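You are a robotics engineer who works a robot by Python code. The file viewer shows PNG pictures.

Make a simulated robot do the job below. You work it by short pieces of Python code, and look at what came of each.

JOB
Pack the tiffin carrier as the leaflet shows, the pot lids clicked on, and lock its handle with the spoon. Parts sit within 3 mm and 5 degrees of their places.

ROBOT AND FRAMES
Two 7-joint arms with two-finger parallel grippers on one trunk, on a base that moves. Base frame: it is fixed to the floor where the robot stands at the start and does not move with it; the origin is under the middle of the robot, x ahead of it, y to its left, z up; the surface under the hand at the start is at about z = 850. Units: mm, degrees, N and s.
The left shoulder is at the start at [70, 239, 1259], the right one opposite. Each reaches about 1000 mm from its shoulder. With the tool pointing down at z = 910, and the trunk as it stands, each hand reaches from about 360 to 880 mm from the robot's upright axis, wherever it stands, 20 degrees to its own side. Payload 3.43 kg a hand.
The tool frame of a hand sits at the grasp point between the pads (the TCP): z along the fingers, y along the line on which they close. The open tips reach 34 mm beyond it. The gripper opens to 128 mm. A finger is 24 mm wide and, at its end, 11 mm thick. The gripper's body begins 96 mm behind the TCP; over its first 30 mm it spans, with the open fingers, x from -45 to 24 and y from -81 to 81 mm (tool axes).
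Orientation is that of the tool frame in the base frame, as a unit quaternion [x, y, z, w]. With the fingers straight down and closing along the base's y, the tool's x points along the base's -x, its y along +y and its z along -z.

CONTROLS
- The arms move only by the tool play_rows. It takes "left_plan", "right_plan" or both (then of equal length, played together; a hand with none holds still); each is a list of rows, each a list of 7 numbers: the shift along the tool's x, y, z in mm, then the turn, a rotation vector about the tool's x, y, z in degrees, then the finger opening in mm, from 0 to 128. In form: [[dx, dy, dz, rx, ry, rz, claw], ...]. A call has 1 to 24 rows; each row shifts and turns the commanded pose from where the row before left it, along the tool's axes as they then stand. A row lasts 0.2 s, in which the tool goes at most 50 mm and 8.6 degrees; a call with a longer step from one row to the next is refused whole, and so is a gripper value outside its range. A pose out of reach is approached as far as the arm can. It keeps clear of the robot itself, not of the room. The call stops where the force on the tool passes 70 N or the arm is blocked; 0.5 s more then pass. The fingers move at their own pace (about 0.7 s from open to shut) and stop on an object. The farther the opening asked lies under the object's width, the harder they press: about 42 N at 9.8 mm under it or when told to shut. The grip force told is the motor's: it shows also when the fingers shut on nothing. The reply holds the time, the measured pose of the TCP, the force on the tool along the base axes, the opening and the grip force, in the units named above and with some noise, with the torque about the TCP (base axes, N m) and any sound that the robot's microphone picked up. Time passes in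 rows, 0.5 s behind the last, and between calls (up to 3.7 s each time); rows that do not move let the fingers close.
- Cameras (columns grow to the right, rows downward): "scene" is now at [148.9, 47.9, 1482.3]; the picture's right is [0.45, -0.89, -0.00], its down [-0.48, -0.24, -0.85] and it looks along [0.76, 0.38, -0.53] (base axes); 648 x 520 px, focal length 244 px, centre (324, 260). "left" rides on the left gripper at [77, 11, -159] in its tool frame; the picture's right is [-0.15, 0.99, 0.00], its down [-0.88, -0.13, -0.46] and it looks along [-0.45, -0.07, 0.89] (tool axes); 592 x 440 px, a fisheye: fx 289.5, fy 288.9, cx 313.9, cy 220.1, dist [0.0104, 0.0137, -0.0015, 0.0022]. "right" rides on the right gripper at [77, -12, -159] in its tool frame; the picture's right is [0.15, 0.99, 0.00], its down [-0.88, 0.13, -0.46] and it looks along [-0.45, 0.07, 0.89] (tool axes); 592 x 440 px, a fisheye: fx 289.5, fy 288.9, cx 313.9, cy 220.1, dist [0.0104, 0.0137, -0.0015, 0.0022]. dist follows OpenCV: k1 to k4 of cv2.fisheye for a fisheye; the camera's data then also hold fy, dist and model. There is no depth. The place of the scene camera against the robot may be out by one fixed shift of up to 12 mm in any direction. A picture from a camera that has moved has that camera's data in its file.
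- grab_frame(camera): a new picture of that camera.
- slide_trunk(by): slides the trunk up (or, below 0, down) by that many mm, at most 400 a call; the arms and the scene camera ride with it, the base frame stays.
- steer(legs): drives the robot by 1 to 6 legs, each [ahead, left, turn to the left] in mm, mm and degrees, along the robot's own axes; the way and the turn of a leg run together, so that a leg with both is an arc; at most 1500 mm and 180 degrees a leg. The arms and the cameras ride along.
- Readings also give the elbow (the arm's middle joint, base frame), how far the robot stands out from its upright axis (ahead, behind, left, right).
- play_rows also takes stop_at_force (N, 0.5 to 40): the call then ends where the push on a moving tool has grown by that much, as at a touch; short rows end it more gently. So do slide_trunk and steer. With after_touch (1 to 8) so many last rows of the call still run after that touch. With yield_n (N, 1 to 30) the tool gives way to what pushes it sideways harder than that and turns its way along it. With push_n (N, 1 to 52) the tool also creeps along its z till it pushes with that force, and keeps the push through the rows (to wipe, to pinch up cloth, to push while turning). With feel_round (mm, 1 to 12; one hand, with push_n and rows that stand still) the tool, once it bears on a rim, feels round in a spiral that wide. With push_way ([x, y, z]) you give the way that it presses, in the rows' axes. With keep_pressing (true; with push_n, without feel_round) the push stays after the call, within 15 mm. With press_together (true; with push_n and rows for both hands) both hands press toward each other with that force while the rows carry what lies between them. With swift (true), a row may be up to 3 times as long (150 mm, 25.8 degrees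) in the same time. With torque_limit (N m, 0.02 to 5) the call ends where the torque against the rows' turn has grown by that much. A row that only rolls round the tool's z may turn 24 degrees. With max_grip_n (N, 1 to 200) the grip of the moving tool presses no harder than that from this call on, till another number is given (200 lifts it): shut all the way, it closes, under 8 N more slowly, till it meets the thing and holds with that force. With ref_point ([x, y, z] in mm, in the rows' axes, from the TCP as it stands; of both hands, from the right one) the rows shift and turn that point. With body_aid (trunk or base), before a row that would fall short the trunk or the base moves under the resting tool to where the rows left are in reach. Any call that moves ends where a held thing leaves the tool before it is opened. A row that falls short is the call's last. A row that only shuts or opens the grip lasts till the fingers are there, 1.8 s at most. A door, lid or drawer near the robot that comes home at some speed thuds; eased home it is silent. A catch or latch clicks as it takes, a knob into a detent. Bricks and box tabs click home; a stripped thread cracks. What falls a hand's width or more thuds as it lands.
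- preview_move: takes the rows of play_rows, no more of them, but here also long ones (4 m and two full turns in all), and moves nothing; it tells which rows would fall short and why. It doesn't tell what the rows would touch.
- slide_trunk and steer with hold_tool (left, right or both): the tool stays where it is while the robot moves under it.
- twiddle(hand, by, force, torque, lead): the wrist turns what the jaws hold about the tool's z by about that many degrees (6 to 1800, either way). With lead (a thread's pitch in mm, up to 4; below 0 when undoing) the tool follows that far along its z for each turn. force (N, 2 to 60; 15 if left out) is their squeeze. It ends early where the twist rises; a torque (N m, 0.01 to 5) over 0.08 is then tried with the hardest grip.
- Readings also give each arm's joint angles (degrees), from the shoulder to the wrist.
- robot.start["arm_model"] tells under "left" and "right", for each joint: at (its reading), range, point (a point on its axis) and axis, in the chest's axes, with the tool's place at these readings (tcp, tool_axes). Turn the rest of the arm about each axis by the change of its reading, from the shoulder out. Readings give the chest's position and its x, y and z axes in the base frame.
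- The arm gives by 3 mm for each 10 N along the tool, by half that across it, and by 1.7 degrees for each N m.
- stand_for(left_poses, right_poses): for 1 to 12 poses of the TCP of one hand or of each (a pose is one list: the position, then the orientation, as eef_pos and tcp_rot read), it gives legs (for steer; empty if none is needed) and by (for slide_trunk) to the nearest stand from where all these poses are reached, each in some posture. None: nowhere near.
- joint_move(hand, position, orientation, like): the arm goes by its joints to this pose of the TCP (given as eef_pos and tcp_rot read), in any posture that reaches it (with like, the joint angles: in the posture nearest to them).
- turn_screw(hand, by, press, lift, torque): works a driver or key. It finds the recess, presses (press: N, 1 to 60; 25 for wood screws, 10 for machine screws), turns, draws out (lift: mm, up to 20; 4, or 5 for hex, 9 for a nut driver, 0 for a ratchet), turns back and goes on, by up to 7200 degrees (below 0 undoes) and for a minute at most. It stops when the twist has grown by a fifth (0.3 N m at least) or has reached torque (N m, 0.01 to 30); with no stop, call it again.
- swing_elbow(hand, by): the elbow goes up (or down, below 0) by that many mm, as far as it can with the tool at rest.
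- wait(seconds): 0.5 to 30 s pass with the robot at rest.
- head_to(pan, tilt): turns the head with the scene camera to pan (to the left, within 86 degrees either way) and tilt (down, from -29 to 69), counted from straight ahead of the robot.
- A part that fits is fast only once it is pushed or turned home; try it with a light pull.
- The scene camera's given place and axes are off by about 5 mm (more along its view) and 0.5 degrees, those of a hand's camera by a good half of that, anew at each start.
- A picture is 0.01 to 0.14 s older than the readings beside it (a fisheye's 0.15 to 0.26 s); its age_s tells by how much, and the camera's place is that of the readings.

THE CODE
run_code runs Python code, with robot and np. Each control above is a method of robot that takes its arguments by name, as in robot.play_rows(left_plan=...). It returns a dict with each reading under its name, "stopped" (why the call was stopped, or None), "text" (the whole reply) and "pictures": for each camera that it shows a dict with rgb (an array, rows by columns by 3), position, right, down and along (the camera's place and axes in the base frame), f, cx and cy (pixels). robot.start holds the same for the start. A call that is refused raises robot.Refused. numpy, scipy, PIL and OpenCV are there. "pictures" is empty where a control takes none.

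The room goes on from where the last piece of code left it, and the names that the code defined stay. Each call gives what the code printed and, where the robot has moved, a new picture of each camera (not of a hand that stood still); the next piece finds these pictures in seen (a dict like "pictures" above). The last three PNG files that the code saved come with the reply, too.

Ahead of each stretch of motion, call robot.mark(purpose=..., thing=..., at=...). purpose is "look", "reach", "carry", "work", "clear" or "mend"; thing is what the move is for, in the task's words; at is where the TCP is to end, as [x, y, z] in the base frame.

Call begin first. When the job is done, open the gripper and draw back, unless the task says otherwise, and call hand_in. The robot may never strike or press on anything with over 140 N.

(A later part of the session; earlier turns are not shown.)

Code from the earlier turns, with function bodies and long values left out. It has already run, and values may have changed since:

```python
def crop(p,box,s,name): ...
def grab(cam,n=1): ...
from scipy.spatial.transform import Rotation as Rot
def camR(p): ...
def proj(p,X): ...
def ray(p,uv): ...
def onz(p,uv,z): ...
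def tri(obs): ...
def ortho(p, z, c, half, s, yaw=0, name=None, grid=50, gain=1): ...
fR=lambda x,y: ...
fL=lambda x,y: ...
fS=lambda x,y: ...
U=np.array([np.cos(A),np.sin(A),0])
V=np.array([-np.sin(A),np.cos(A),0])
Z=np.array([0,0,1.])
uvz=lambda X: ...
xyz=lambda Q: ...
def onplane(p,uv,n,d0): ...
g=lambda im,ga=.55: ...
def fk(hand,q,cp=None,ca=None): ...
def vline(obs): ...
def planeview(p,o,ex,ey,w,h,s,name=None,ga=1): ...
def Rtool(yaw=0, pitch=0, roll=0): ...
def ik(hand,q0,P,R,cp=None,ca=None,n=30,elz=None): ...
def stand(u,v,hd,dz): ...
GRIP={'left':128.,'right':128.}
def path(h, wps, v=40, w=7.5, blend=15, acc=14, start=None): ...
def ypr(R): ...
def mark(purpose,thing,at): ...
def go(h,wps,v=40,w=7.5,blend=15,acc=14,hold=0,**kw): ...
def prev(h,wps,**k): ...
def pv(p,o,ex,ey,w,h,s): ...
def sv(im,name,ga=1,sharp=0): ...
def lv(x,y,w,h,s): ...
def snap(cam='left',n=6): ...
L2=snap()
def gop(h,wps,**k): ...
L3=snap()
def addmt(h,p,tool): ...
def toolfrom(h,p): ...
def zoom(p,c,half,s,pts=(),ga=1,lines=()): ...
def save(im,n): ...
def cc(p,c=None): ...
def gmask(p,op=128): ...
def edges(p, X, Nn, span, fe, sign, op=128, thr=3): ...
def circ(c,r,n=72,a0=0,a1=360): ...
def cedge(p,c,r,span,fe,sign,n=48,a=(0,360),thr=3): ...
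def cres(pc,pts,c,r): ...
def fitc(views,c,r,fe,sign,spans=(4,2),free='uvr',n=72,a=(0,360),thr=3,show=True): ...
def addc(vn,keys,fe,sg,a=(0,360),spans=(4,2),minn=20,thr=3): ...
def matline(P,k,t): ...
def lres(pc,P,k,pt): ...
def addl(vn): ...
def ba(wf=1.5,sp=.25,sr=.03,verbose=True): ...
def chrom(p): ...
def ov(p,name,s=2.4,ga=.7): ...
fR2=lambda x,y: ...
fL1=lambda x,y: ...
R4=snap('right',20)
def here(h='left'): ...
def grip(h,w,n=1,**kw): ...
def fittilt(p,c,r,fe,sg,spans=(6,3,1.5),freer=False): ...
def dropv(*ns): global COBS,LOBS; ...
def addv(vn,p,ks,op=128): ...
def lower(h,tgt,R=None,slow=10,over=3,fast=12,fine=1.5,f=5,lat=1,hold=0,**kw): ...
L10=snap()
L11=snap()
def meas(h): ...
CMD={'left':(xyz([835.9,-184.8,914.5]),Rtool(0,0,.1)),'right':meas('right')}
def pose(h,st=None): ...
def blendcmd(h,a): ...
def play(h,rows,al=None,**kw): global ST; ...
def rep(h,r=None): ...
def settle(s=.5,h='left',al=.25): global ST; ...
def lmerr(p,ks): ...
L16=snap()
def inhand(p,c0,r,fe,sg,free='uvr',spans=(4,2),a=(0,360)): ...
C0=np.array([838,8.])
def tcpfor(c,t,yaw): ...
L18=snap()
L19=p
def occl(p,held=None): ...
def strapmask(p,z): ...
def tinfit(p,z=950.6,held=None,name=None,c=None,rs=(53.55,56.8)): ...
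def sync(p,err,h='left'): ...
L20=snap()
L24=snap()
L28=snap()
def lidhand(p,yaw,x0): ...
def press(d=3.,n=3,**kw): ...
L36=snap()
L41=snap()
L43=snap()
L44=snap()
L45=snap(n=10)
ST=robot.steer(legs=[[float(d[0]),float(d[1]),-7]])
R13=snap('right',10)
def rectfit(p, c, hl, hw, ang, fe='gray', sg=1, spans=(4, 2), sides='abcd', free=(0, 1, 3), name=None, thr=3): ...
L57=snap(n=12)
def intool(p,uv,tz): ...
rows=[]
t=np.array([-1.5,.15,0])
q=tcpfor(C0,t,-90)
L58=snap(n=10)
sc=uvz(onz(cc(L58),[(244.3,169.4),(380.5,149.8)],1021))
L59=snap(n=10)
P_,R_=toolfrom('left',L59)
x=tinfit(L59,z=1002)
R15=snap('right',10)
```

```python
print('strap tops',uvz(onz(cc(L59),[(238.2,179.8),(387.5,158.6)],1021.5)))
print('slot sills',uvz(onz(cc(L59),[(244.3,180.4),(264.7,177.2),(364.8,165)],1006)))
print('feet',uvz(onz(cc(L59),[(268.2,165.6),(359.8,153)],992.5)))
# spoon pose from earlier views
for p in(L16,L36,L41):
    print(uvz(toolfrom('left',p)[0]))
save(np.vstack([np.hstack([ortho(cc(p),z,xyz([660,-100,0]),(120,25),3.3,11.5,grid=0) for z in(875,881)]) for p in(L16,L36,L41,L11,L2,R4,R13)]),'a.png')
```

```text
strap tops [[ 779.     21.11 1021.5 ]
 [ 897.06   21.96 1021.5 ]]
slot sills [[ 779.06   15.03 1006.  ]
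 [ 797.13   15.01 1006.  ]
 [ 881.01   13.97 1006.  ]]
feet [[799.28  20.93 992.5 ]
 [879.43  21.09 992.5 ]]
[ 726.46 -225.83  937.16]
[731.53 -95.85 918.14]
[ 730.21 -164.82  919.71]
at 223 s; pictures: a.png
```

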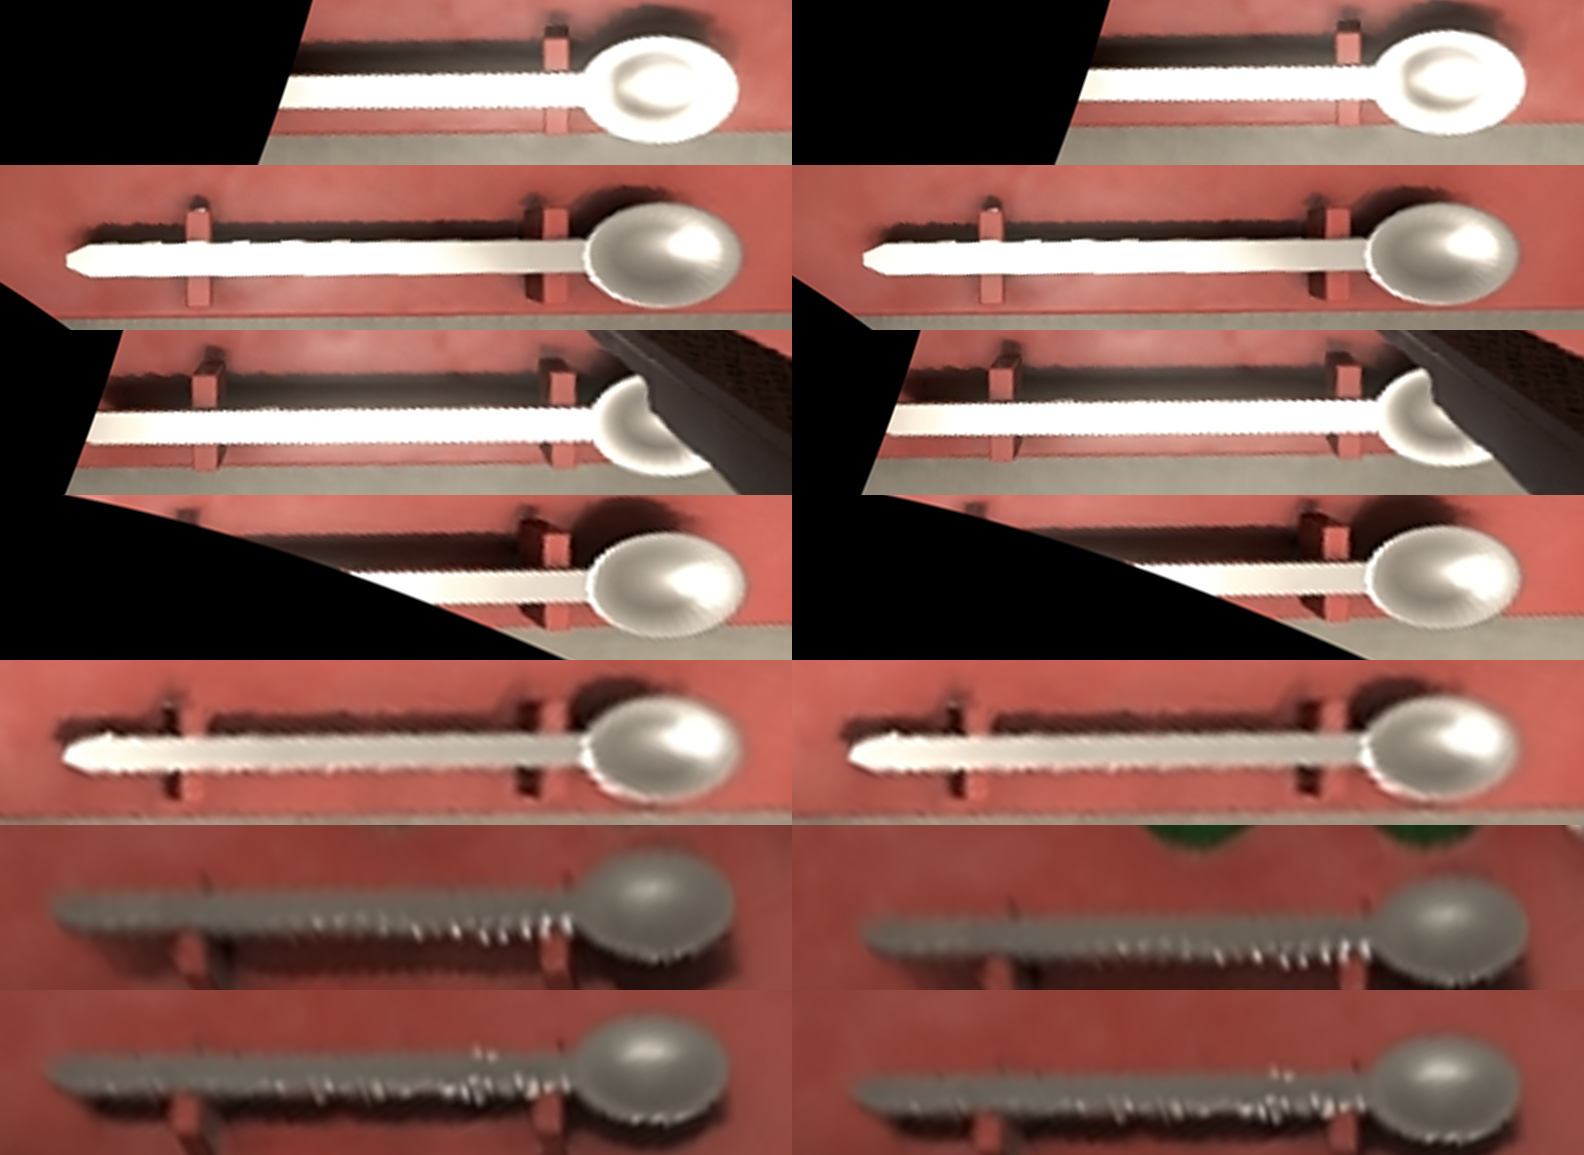

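```python
c=here(); mark('clear','handle',(c[0],c[1],1120))
grip('left',106)
mark('reach','spoon',(657,-130,901))
gop('left',[((c[0],c[1],1122),None,106),((800,-85,1115),None,90),((675,-130,1000),Rtool(-89.5),45),((657,-130,960),None,36),((657,-130,928),None,36)],v=30,acc=5,blend=7,hold=2)
L60=snap(n=10); L60['op']=36; P_,R_=toolfrom('left',L60); print(uvz(P_),ypr(R_))
sx=rectfit(L60,[657,-80,877.5],65,5,90.5,'gb',-1,sides='ab',free=(0,3,5))
R16=snap('right',10); save(zoom(R16,(355,265),(45,38),11,ga=.6)[::-1,::-1],'b.png')
ims=[]
for p in(L10,L20,L24,L28):
    q=proj(cc(p),xyz([778,8.5,1016])); ims.append(zoom(p,q,(65,45),5.5,ga=.8))
save(np.vstack([np.hstack(ims[:2]),np.hstack(ims[2:])]),'a.png')
```

```text
t223.4 left uvz [ 837.8    8.5 1075.2] F [-0.1 -0.2 -0.9] meanF [-0.1 -0.3  0.1] M [-0.03  0.03 -0.01] grip 106.3 0.1 | elbow [ 640.  268. 1416.] q [  87.   40. -105.   81.   90.  -72.  -31.] []
   cmd [ 837.9     9.5  1075.73] [-90.  -0.   0.] meas-cmd [ 0.28 -0.28 -0.35] [ 0.09  0.05 -0.05]
t228.6 left uvz [ 654.6 -130.9  928.4] F [-0.8 -1.   0.4] meanF [-0.2 -0.1 -0.2] M [ 0.02 -0.01  0.  ] grip 36.4 0.0 | elbow [ 641.  169. 1324.] q [  74.   26. -111.   95.   72.  -64.    4.] []
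   cmd [ 657. -130.  928.] [-89.5  -0.    0. ] meas-cmd [-1.21 -0.19  0.6 ] [ 0.02  0.06 -0.07]
[ 656.94 -129.43  928.79] [-89.48   0.05  -0.04]
   rect [656.14 -80.   877.5   90.57  65.     4.95] {'a': 24, 'b': 24} 0.1
at 229 s; pictures: scene, left, b.png, a.png
```

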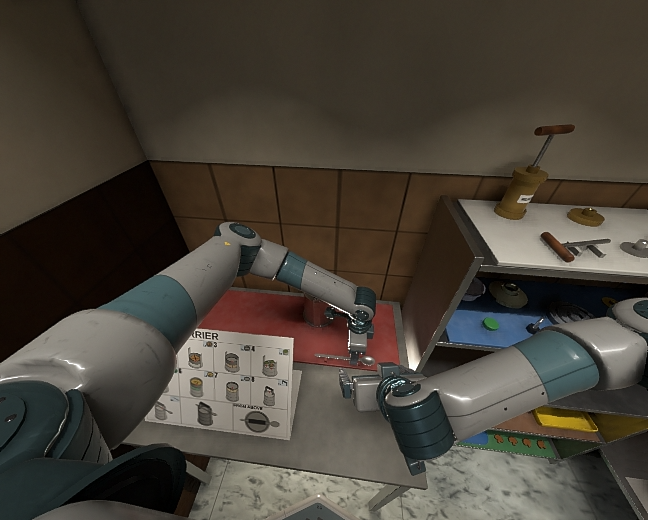

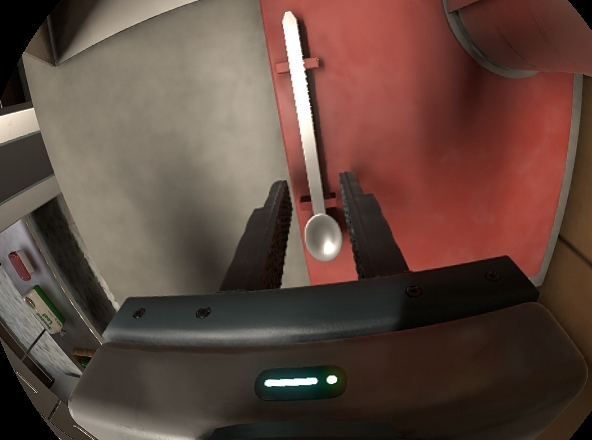

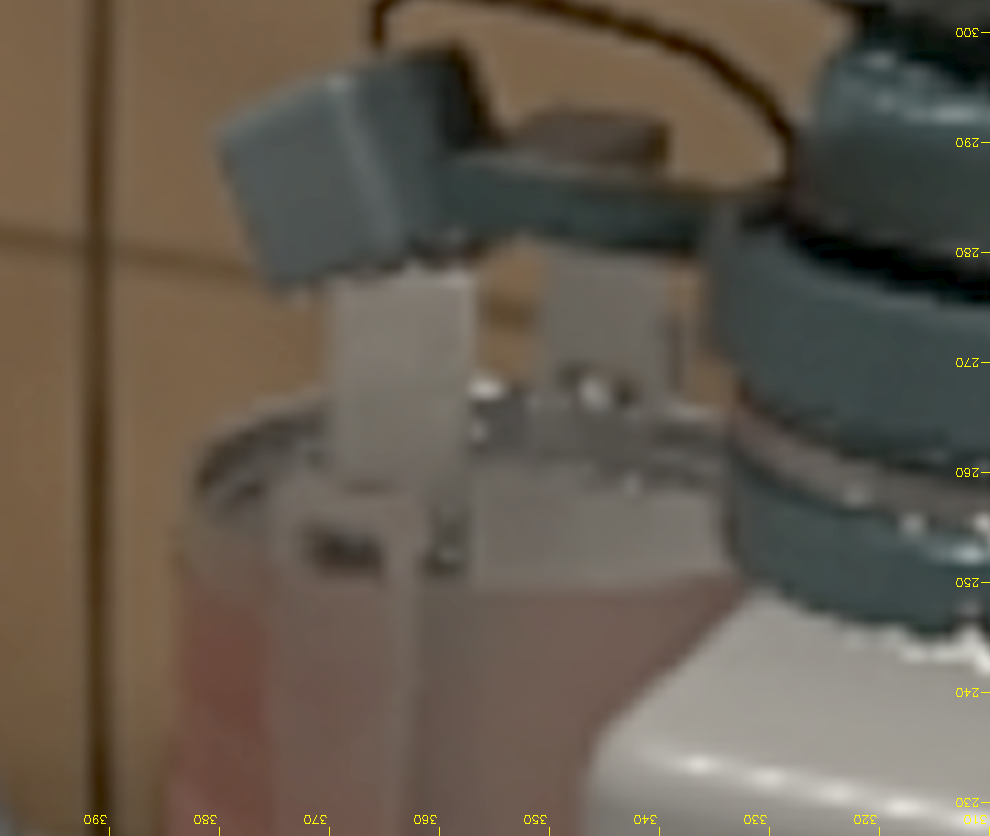

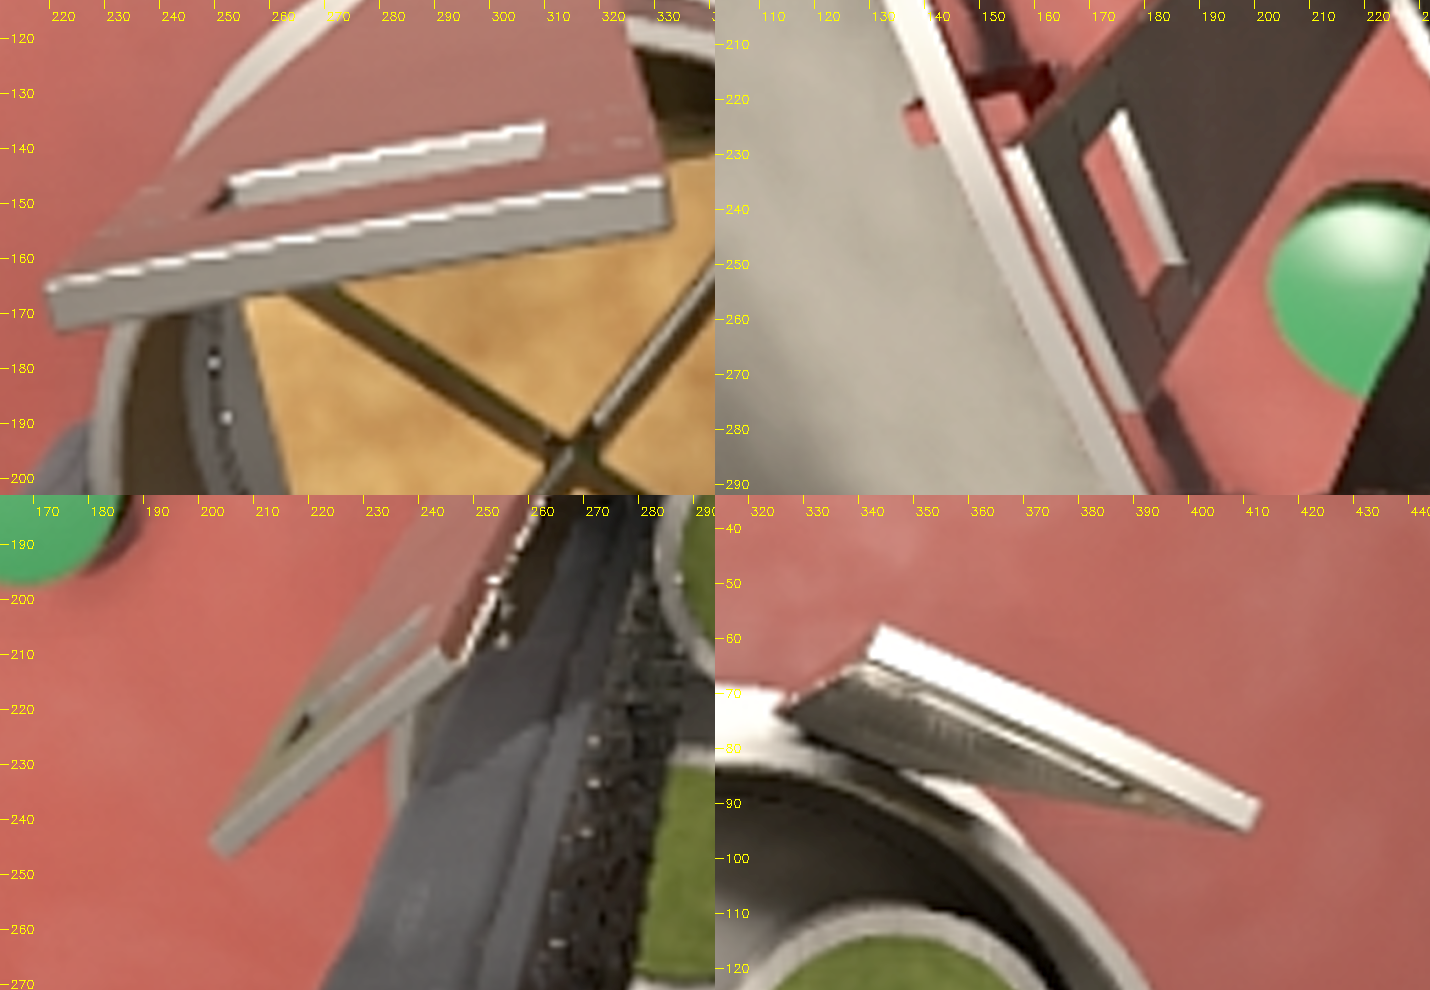

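```python
def shifted(p,e):
    q=cc(p); q['position']=q['position']-xyz(e); return q
a,b,c_,d=shifted(L10,[0,.75,0]),shifted(L20,[.88,-.65,-.6]),shifted(L24,[-.3,-.65,-.8]),shifted(L28,[.67,-.56,.6])
for nm,o in {'outer R':[(a,(219,164.8)),(b,(175.8,276.9)),(c_,(201.8,243.7)),(d,(344.2,57.3))],'outer L':[(a,(331.7,144.8)),(b,(154.4,228.9)),(c_,(243.1,208.5)),(d,(413.3,89.5))],'inner R':[(a,(221.2,173.2)),(b,(179.5,276.7)),(c_,(204.9,247)),(d,(341.6,63.5))],'inner L':[(a,(333.4,154.3)),(b,(157.6,228)),(c_,(246.9,211.9)),(d,(411.5,95.1))]}.items():
    X,e=tri(o); print(nm,uvz(X),np.abs(e).max())
uo=776.3
print('sill',uvz(onplane(b,[(176.4,221.8),(187.8,249.8),(169,230.5)],U,778.7)))
# spoon height
print(uvz(onz(cc(L60),[(288.5,11)],877.5)))
for z in(875,877.5,880):
    print(z)
    for p,e in((L16,[.75,.3]),(L41,[-.6,-1.7]),(L36,[-1.35,0]),(L60,[0,0])):
        rectfit(p,[657,-110,z],30,5,90.5,'gb',-1,sides='ab',free=(0,5))
save(zoom(L60,(318,210),(40,60),8,ga=.8),'a.png')
save(np.vstack([zoom(R4,(365,184),(30,17),20,ga=.6)[::-1,::-1],zoom(L3,(50,172),(30,17),20,ga=.8)]),'b.png')
```

```text
outer R [ 776.22   -4.69 1018.9 ] 0.8
outer L [ 775.94   19.84 1018.63] 1.7
inner R [ 778.21   -4.71 1018.91] 0.8
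inner L [ 777.88   20.03 1018.78] 1.3
sill [[ 778.7    15.13 1004.57]
 [ 778.7    -0.24 1004.21]
 [ 778.7    15.16 1012.61]]
[[655.88   0.13 877.5 ]]
875
   rect [ 657.37 -110.    875.     90.5    30.      5.08] {'a': 24, 'b': 24} 0.1
   rect [ 656.08 -110.    875.     90.5    30.      5.03] {'a': 24, 'b': 24} 0.11
   rect [ 656.92 -110.    875.     90.5    30.      4.93] {'a': 24, 'b': 24} 0.09
   rect [ 656.34 -110.    875.     90.5    30.      4.96] {'a': 24, 'b': 24} 0.1
877.5
   rect [ 658.28 -110.    877.5    90.5    30.      4.98] {'a': 24, 'b': 24} 0.11
   rect [ 657.13 -110.    877.5    90.5    30.      4.97] {'a': 24, 'b': 24} 0.11
   rect [ 657.11 -110.    877.5    90.5    30.      4.87] {'a': 24, 'b': 24} 0.07
   rect [ 656.48 -110.    877.5    90.5    30.      4.92] {'a': 24, 'b': 24} 0.11
880
   rect [ 659.21 -110.    880.     90.5    30.      4.89] {'a': 24, 'b': 24} 0.1
   rect [ 658.16 -110.    880.     90.5    30.      4.9 ] {'a': 24, 'b': 24} 0.11
   rect [ 657.3 -110.   880.    90.5   30.     4.8] {'a': 24, 'b': 24} 0.07
   rect [ 656.6  -110.    880.     90.5    30.      4.86] {'a': 24, 'b': 24} 0.13
at 229 s; pictures: a.png, b.png
```

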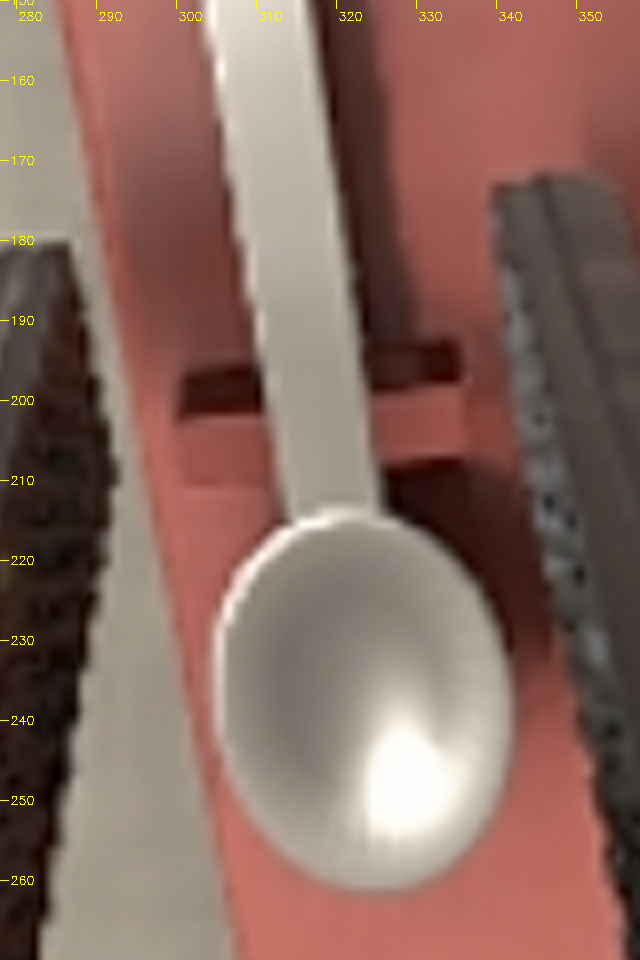

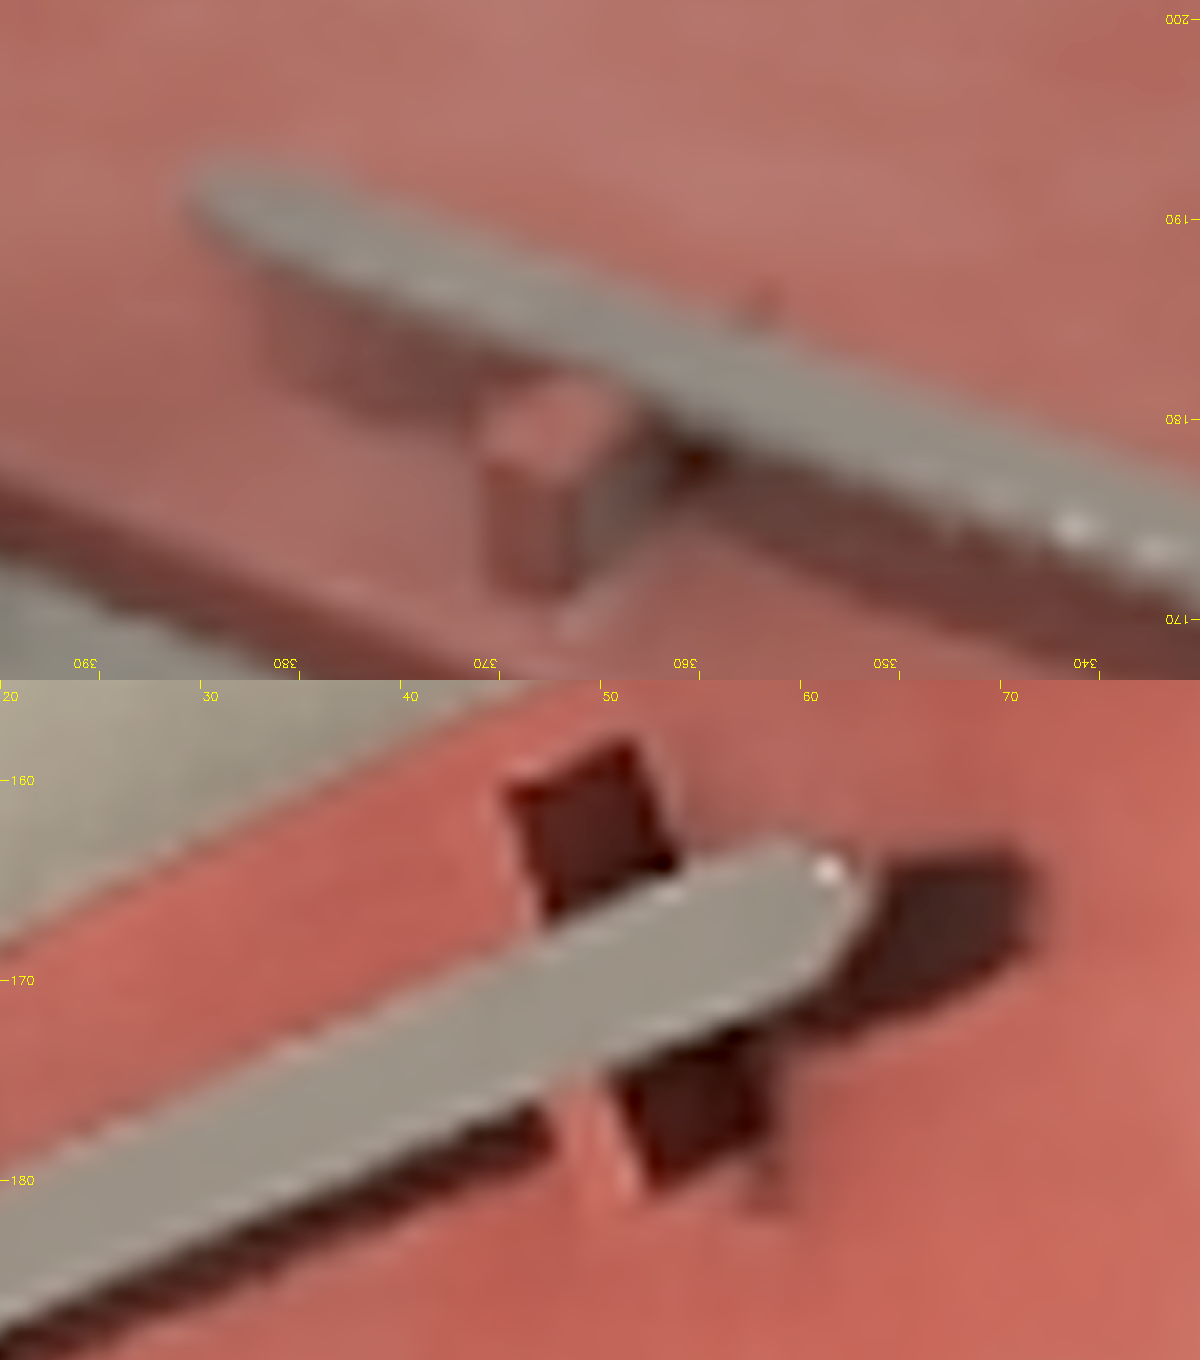

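```python
print('rest face',uvz(onz(cc(L60),[(305,201.8),(330,198.3)],874)))
CMD['left']=(xyz([656.9,-129.6,928.4]),CMD['left'][1])
gop('left',[((656.7,-129.3,901),Rtool(-89.45),24)],v=7,acc=3,al=0,hold=1)
assert np.linalg.norm(ST['left_force'])<3
grip('left',0,n=2,max_grip_n=42)
L61=snap(n=10); L61['op']=12; P_,R_=toolfrom('left',L61); print(uvz(P_),ypr(R_))
sx=rectfit(L61,[656.3,-55,877],45,5,90.5,'gb',-1,sides='ab',free=(0,3,5))
save(zoom(L61,(305,140),(70,140),4,ga=.8),'a.png')
wp=[((657,-130,945),None,None),((655,-125,1030),Rtool(-150),None),((628,-45,1055),Rtool(-179.6),None),((628,6.5,1052),None,None),((636,6.6,1033.6),None,None)]
prev('left',wp,v=26,w=7.5,acc=5,blend=8)
```

```text
rest face [[ 646.41 -145.48  874.  ]
 [ 666.7  -145.07  874.  ]]
t230.4 left uvz [ 657.1 -129.5  901.3] F [-0.4  0.8  0.7] meanF None M [ 0.    0.   -0.03] grip 24.6 0.1 | elbow [ 632.  164. 1304.] q [  72.   25. -111.   91.   71.  -62.    3.] []
   cmd [ 656.7 -129.3  901. ] [-89.45  -0.     0.  ] meas-cmd [0.72 0.45 0.17] [-0.19  0.02 -0.22]
t231.1 left uvz [ 656.2 -129.4  900.8] F [ 0.9 -0.1  0.3] meanF [ 0.  -0.1 -0.2] M [ 0.01 -0.01  0.02] grip 8.4 42.4 | elbow [ 637.  166. 1302.] q [  72.   25. -112.   92.   70.  -62.    3.] []
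   cmd [ 656.7 -129.3  901. ] [-89.45  -0.     0.  ] meas-cmd [-0.02  0.21 -1.06] [-0.12  0.03  0.  ]
[ 657.2  -128.76  899.09] [-89.57   0.05   0.  ]
   rect [656.64 -55.   877.    90.46  45.     4.9 ] {'a': 24, 'b': 24} 0.12
22 rows: every row is in reach
 model q [  90.   45. -120.  117.   75.  -64.  -86.] err 0.0 elbow end [ 624.  306. 1426.] min [ 623.  164. 1305.] max [ 654.  308. 1436.]
at 231 s; pictures: scene, left, a.png
```

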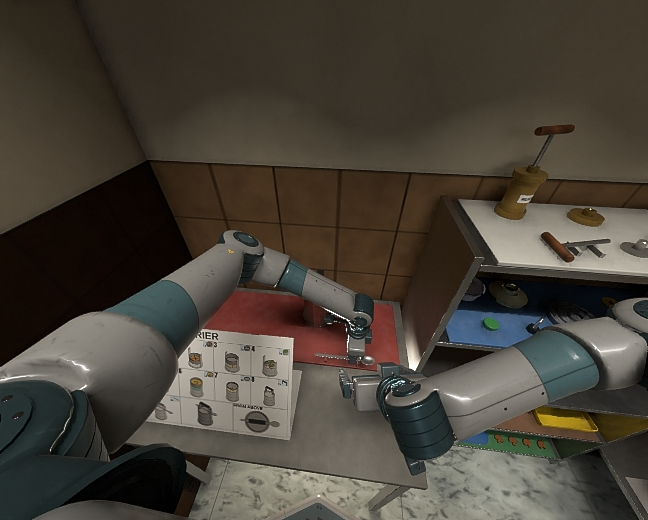

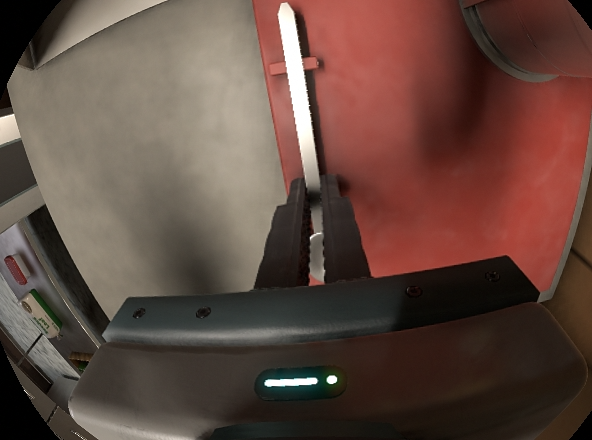

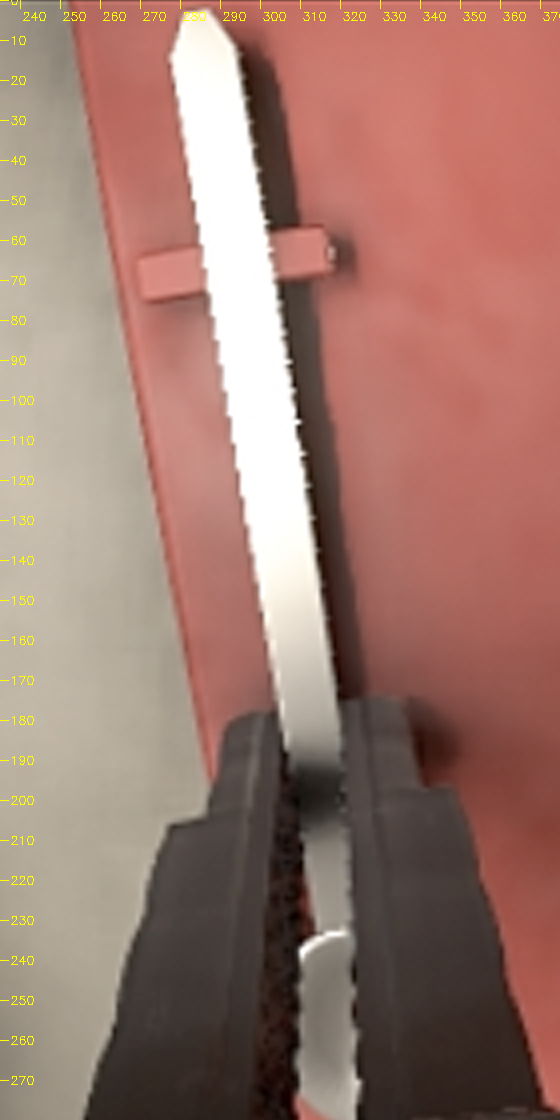

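```python
print('tip',intool(L61,[(284,2.6)],24.2))
mark('carry','spoon',(760,7.5,1033.6))
wp[-1]=((637,6.6,1033.6),None,None)
gop('left',wp,v=26,w=7.5,acc=5,blend=8,hold=4)
L62=snap(n=12); L62['op']=12; P_,R_=toolfrom('left',L62); print(uvz(P_),ypr(R_))
R17=snap('right',16); save(zoom(R17,(375,255),(45,30),14,ga=.6)[::-1,::-1],'b.png')
save(np.hstack([zoom(p,(290,45),(45,45),8,ga=1) for p in(L61,L62)]),'a.png')
```

```text
tip [[128.59  -0.35  24.2 ]]
t236.5 left uvz [ 638.     7.5 1034. ] F [-0.6  0.6 -0.5] meanF [-0.2 -0.1 -0.3] M [0.   0.02 0.02] grip 8.4 42.0 | elbow [ 624.  306. 1427.] q [  91.   45. -120.  118.   75.  -64.  -85.] []
   cmd [ 637.     6.6 1033.6] [-179.6   -0.     0. ] meas-cmd [1.53 0.02 0.35] [ 0.19  0.16 -0.19]
[ 639.06    5.79 1033.9 ] [-179.49    0.1    -0.25]
at 237 s; pictures: scene, left, b.png, a.png
```

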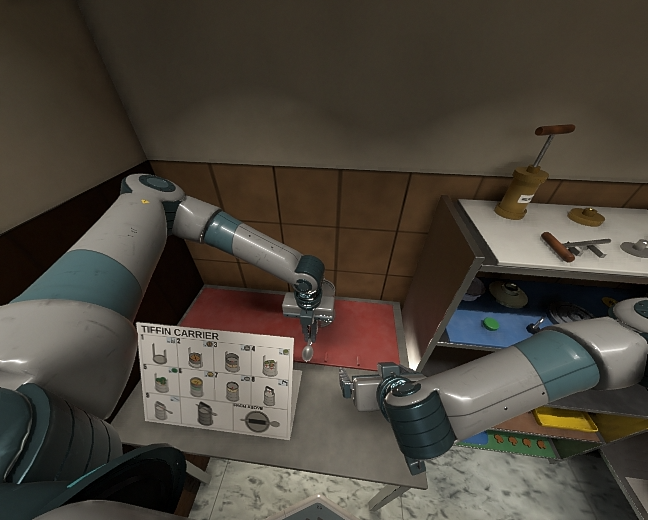

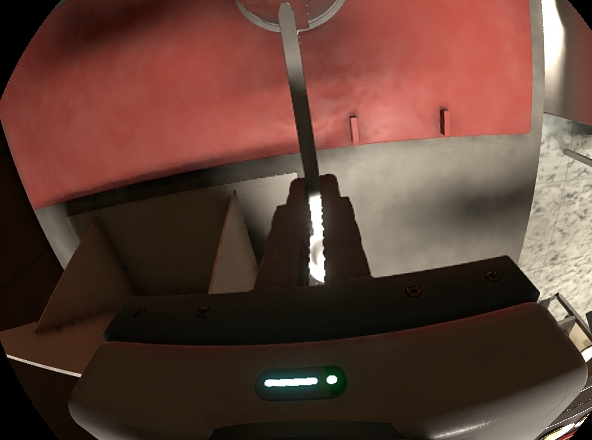

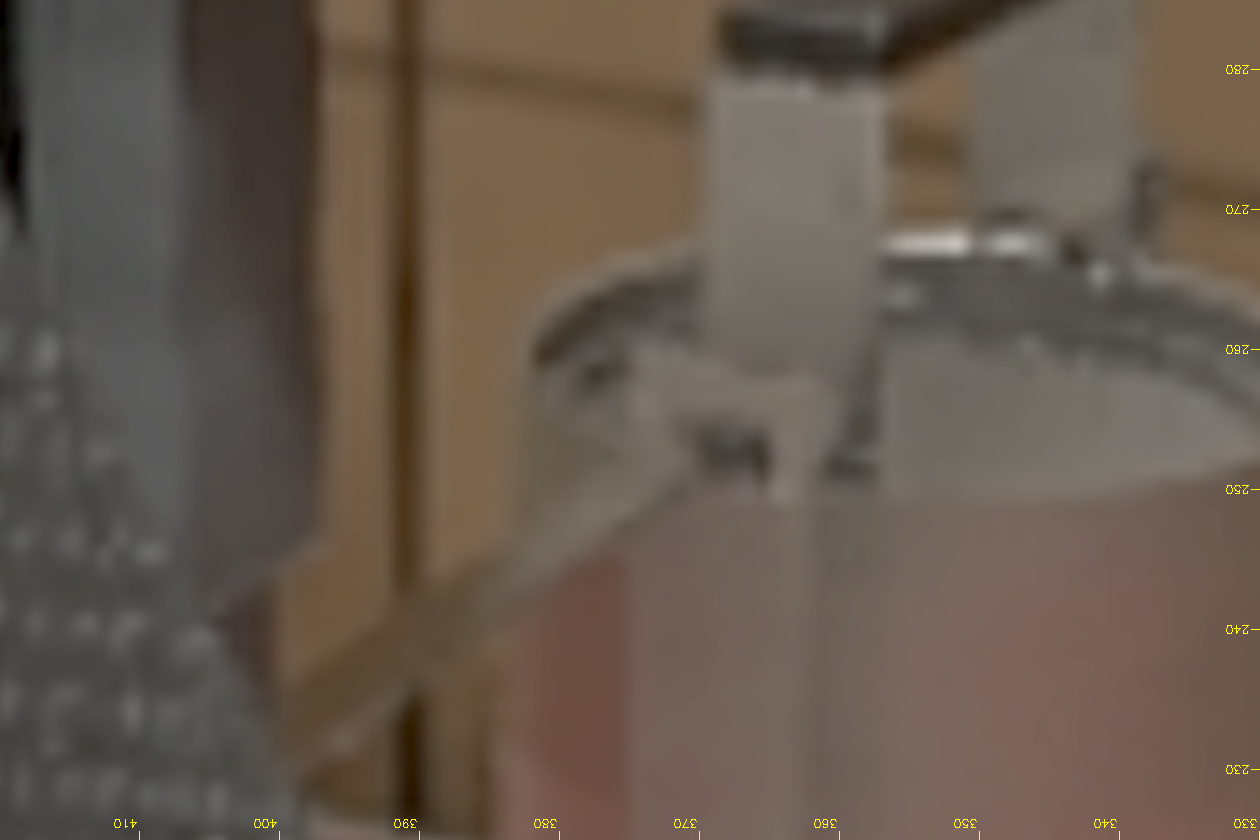

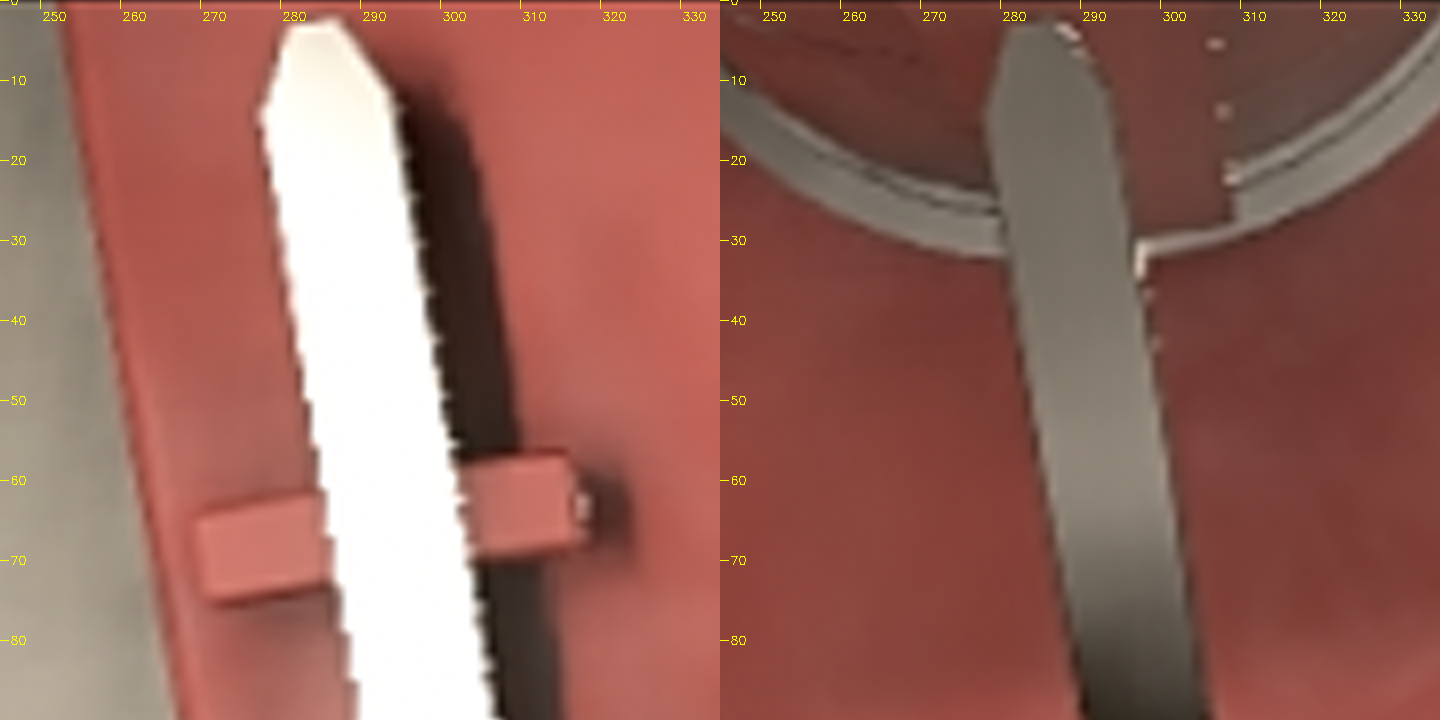

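```python
y,_=fitc([L62],[837.7,7.2,861.5],64.6,'gr',-1,free='uv',a=(130,230))
print('strap right edge',uvz(onplane(cc(L62),[(306.9,5.5),(307.8,13.8),(308.8,22),(309.3,27.6)],U,776.1+y[0]-837.9)))
tip=uvz(P_+R_@[128.6,-.35,25.2]); print('tip',tip)
print('slot in right cam',uvz(onplane(cc(R16),[(368.3,253.1)],U,776.5)))
pc=cc(R17); d=R17['rgb'].astype(float)-R15['rgb'].astype(float)*R17['rgb'][200:245,330:370].mean()/R15['rgb'][200:245,330:370].mean()
ls=[proj(pc,xyz([[680,7+s*5,1008.4+s*1.3],[759,7.5+s*5,1008.4+s*1.3],[767,7.5+s*2,1008.4+s*1.3]])) for s in(-1,1)]+[proj(pc,xyz([[776.1,7.6+a,1008.4+b] for a,b in[(-7.6,-4.2),(7.6,-4.2),(7.6,4.2),(-7.6,4.2),(-7.6,-4.2)]])),proj(pc,xyz([[776.1,7.6+a,b] for a,b in[(-12.4,970),(-12.4,1018.9),(12.4,1018.9),(12.4,970)]]))]
Rc=dict(R17); Rc['rgb']=np.clip((R17['rgb'].astype(float)-25)*3.2,0,255).astype(np.uint8)
save(np.vstack([zoom(Rc,(380,247),(28,17),20,lines=l)[::-1,::-1] for l in([],ls)]),'a.png')
```

```text
fit [837.66   6.99 861.5   64.6 ] n 62 mad px 0.1
strap right edge [[775.86  -6.   962.84]
 [775.86  -5.86 933.99]
 [775.86  -5.79 897.67]
 [775.86  -5.55 866.76]]
tip [ 767.61    7.39 1008.48]
slot in right cam [[ 776.5     7.43 1010.19]]
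at 237 s; pictures: a.png
```

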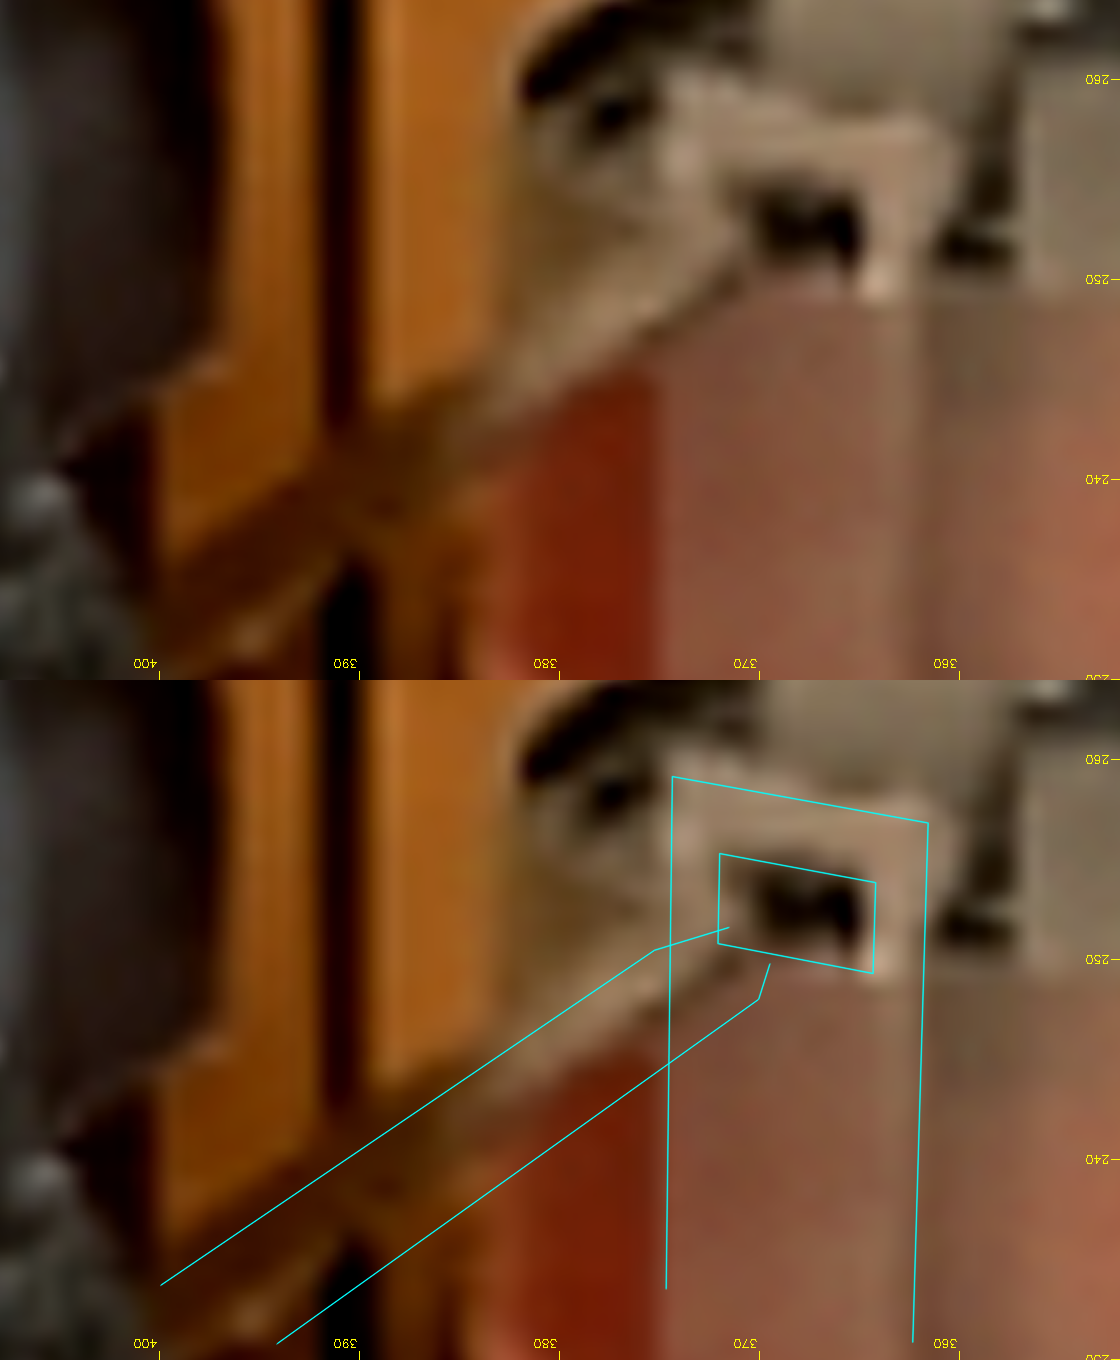

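```python
CMD['left']=(xyz([639.0,6.9,1033.8]),CMD['left'][1])
def slide(pts,f=2.5,hold=0,R=None,**kw):
    P0,R0_=CMD['left']; R=R0_ if R is None else R; Pk=[P0]+[xyz(p) for p in pts]; Rk=[R0_]+[R]*len(pts)
    rows=[[*map(float,Rk[i].T@(Pk[i+1]-Pk[i])),*map(float,np.degrees(Rot.from_matrix(Rk[i].T@Rk[i+1]).as_rotvec())),float(GRIP['left'])] for i in range(len(pts))]+[[0,0,0,0,0,0,float(GRIP['left'])]]*hold
    assert len(rows)<=24
    return play('left',rows,stop_at_force=f,al=0,**kw)
mark('work','spoon',(762,7,1033.2))
us=[640,641.5]+list(np.arange(644,701,3.))
slide([(u,5.95+(u-639)*.007,1033.3) for u in us],hold=1)
L63=snap(n=12); L63['op']=12; P_,R_=toolfrom('left',L63); print(uvz(P_),ypr(R_))
R18=snap('right',16); Rc=dict(R18); Rc['rgb']=np.clip((R18['rgb'].astype(float)-15)*2.8,0,255).astype(np.uint8); save(zoom(Rc,(362,262),(40,30),14)[::-1,::-1],'b.png')
save(zoom(L63,(295,60),(85,60),8,ga=.8),'a.png')
```

```text
t241.1 left uvz [ 696.3    6.3 1033.1] F [-0.4  0.3  0. ] meanF None M [0.01 0.01 0.01] grip 8.4 42.4 | elbow [ 627.  297. 1429.] q [  90.   44. -119.  108.   81.  -63.  -96.] []
   cmd [ 698.      6.36 1033.3 ] [-179.55    0.04   -0.05] meas-cmd [-0.92 -0.48 -0.21] [ 0.18  0.11 -0.13]
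[ 697.83    5.46 1033.08] [-179.41    0.09   -0.21]
at 241 s; pictures: scene, left, b.png, a.png
```

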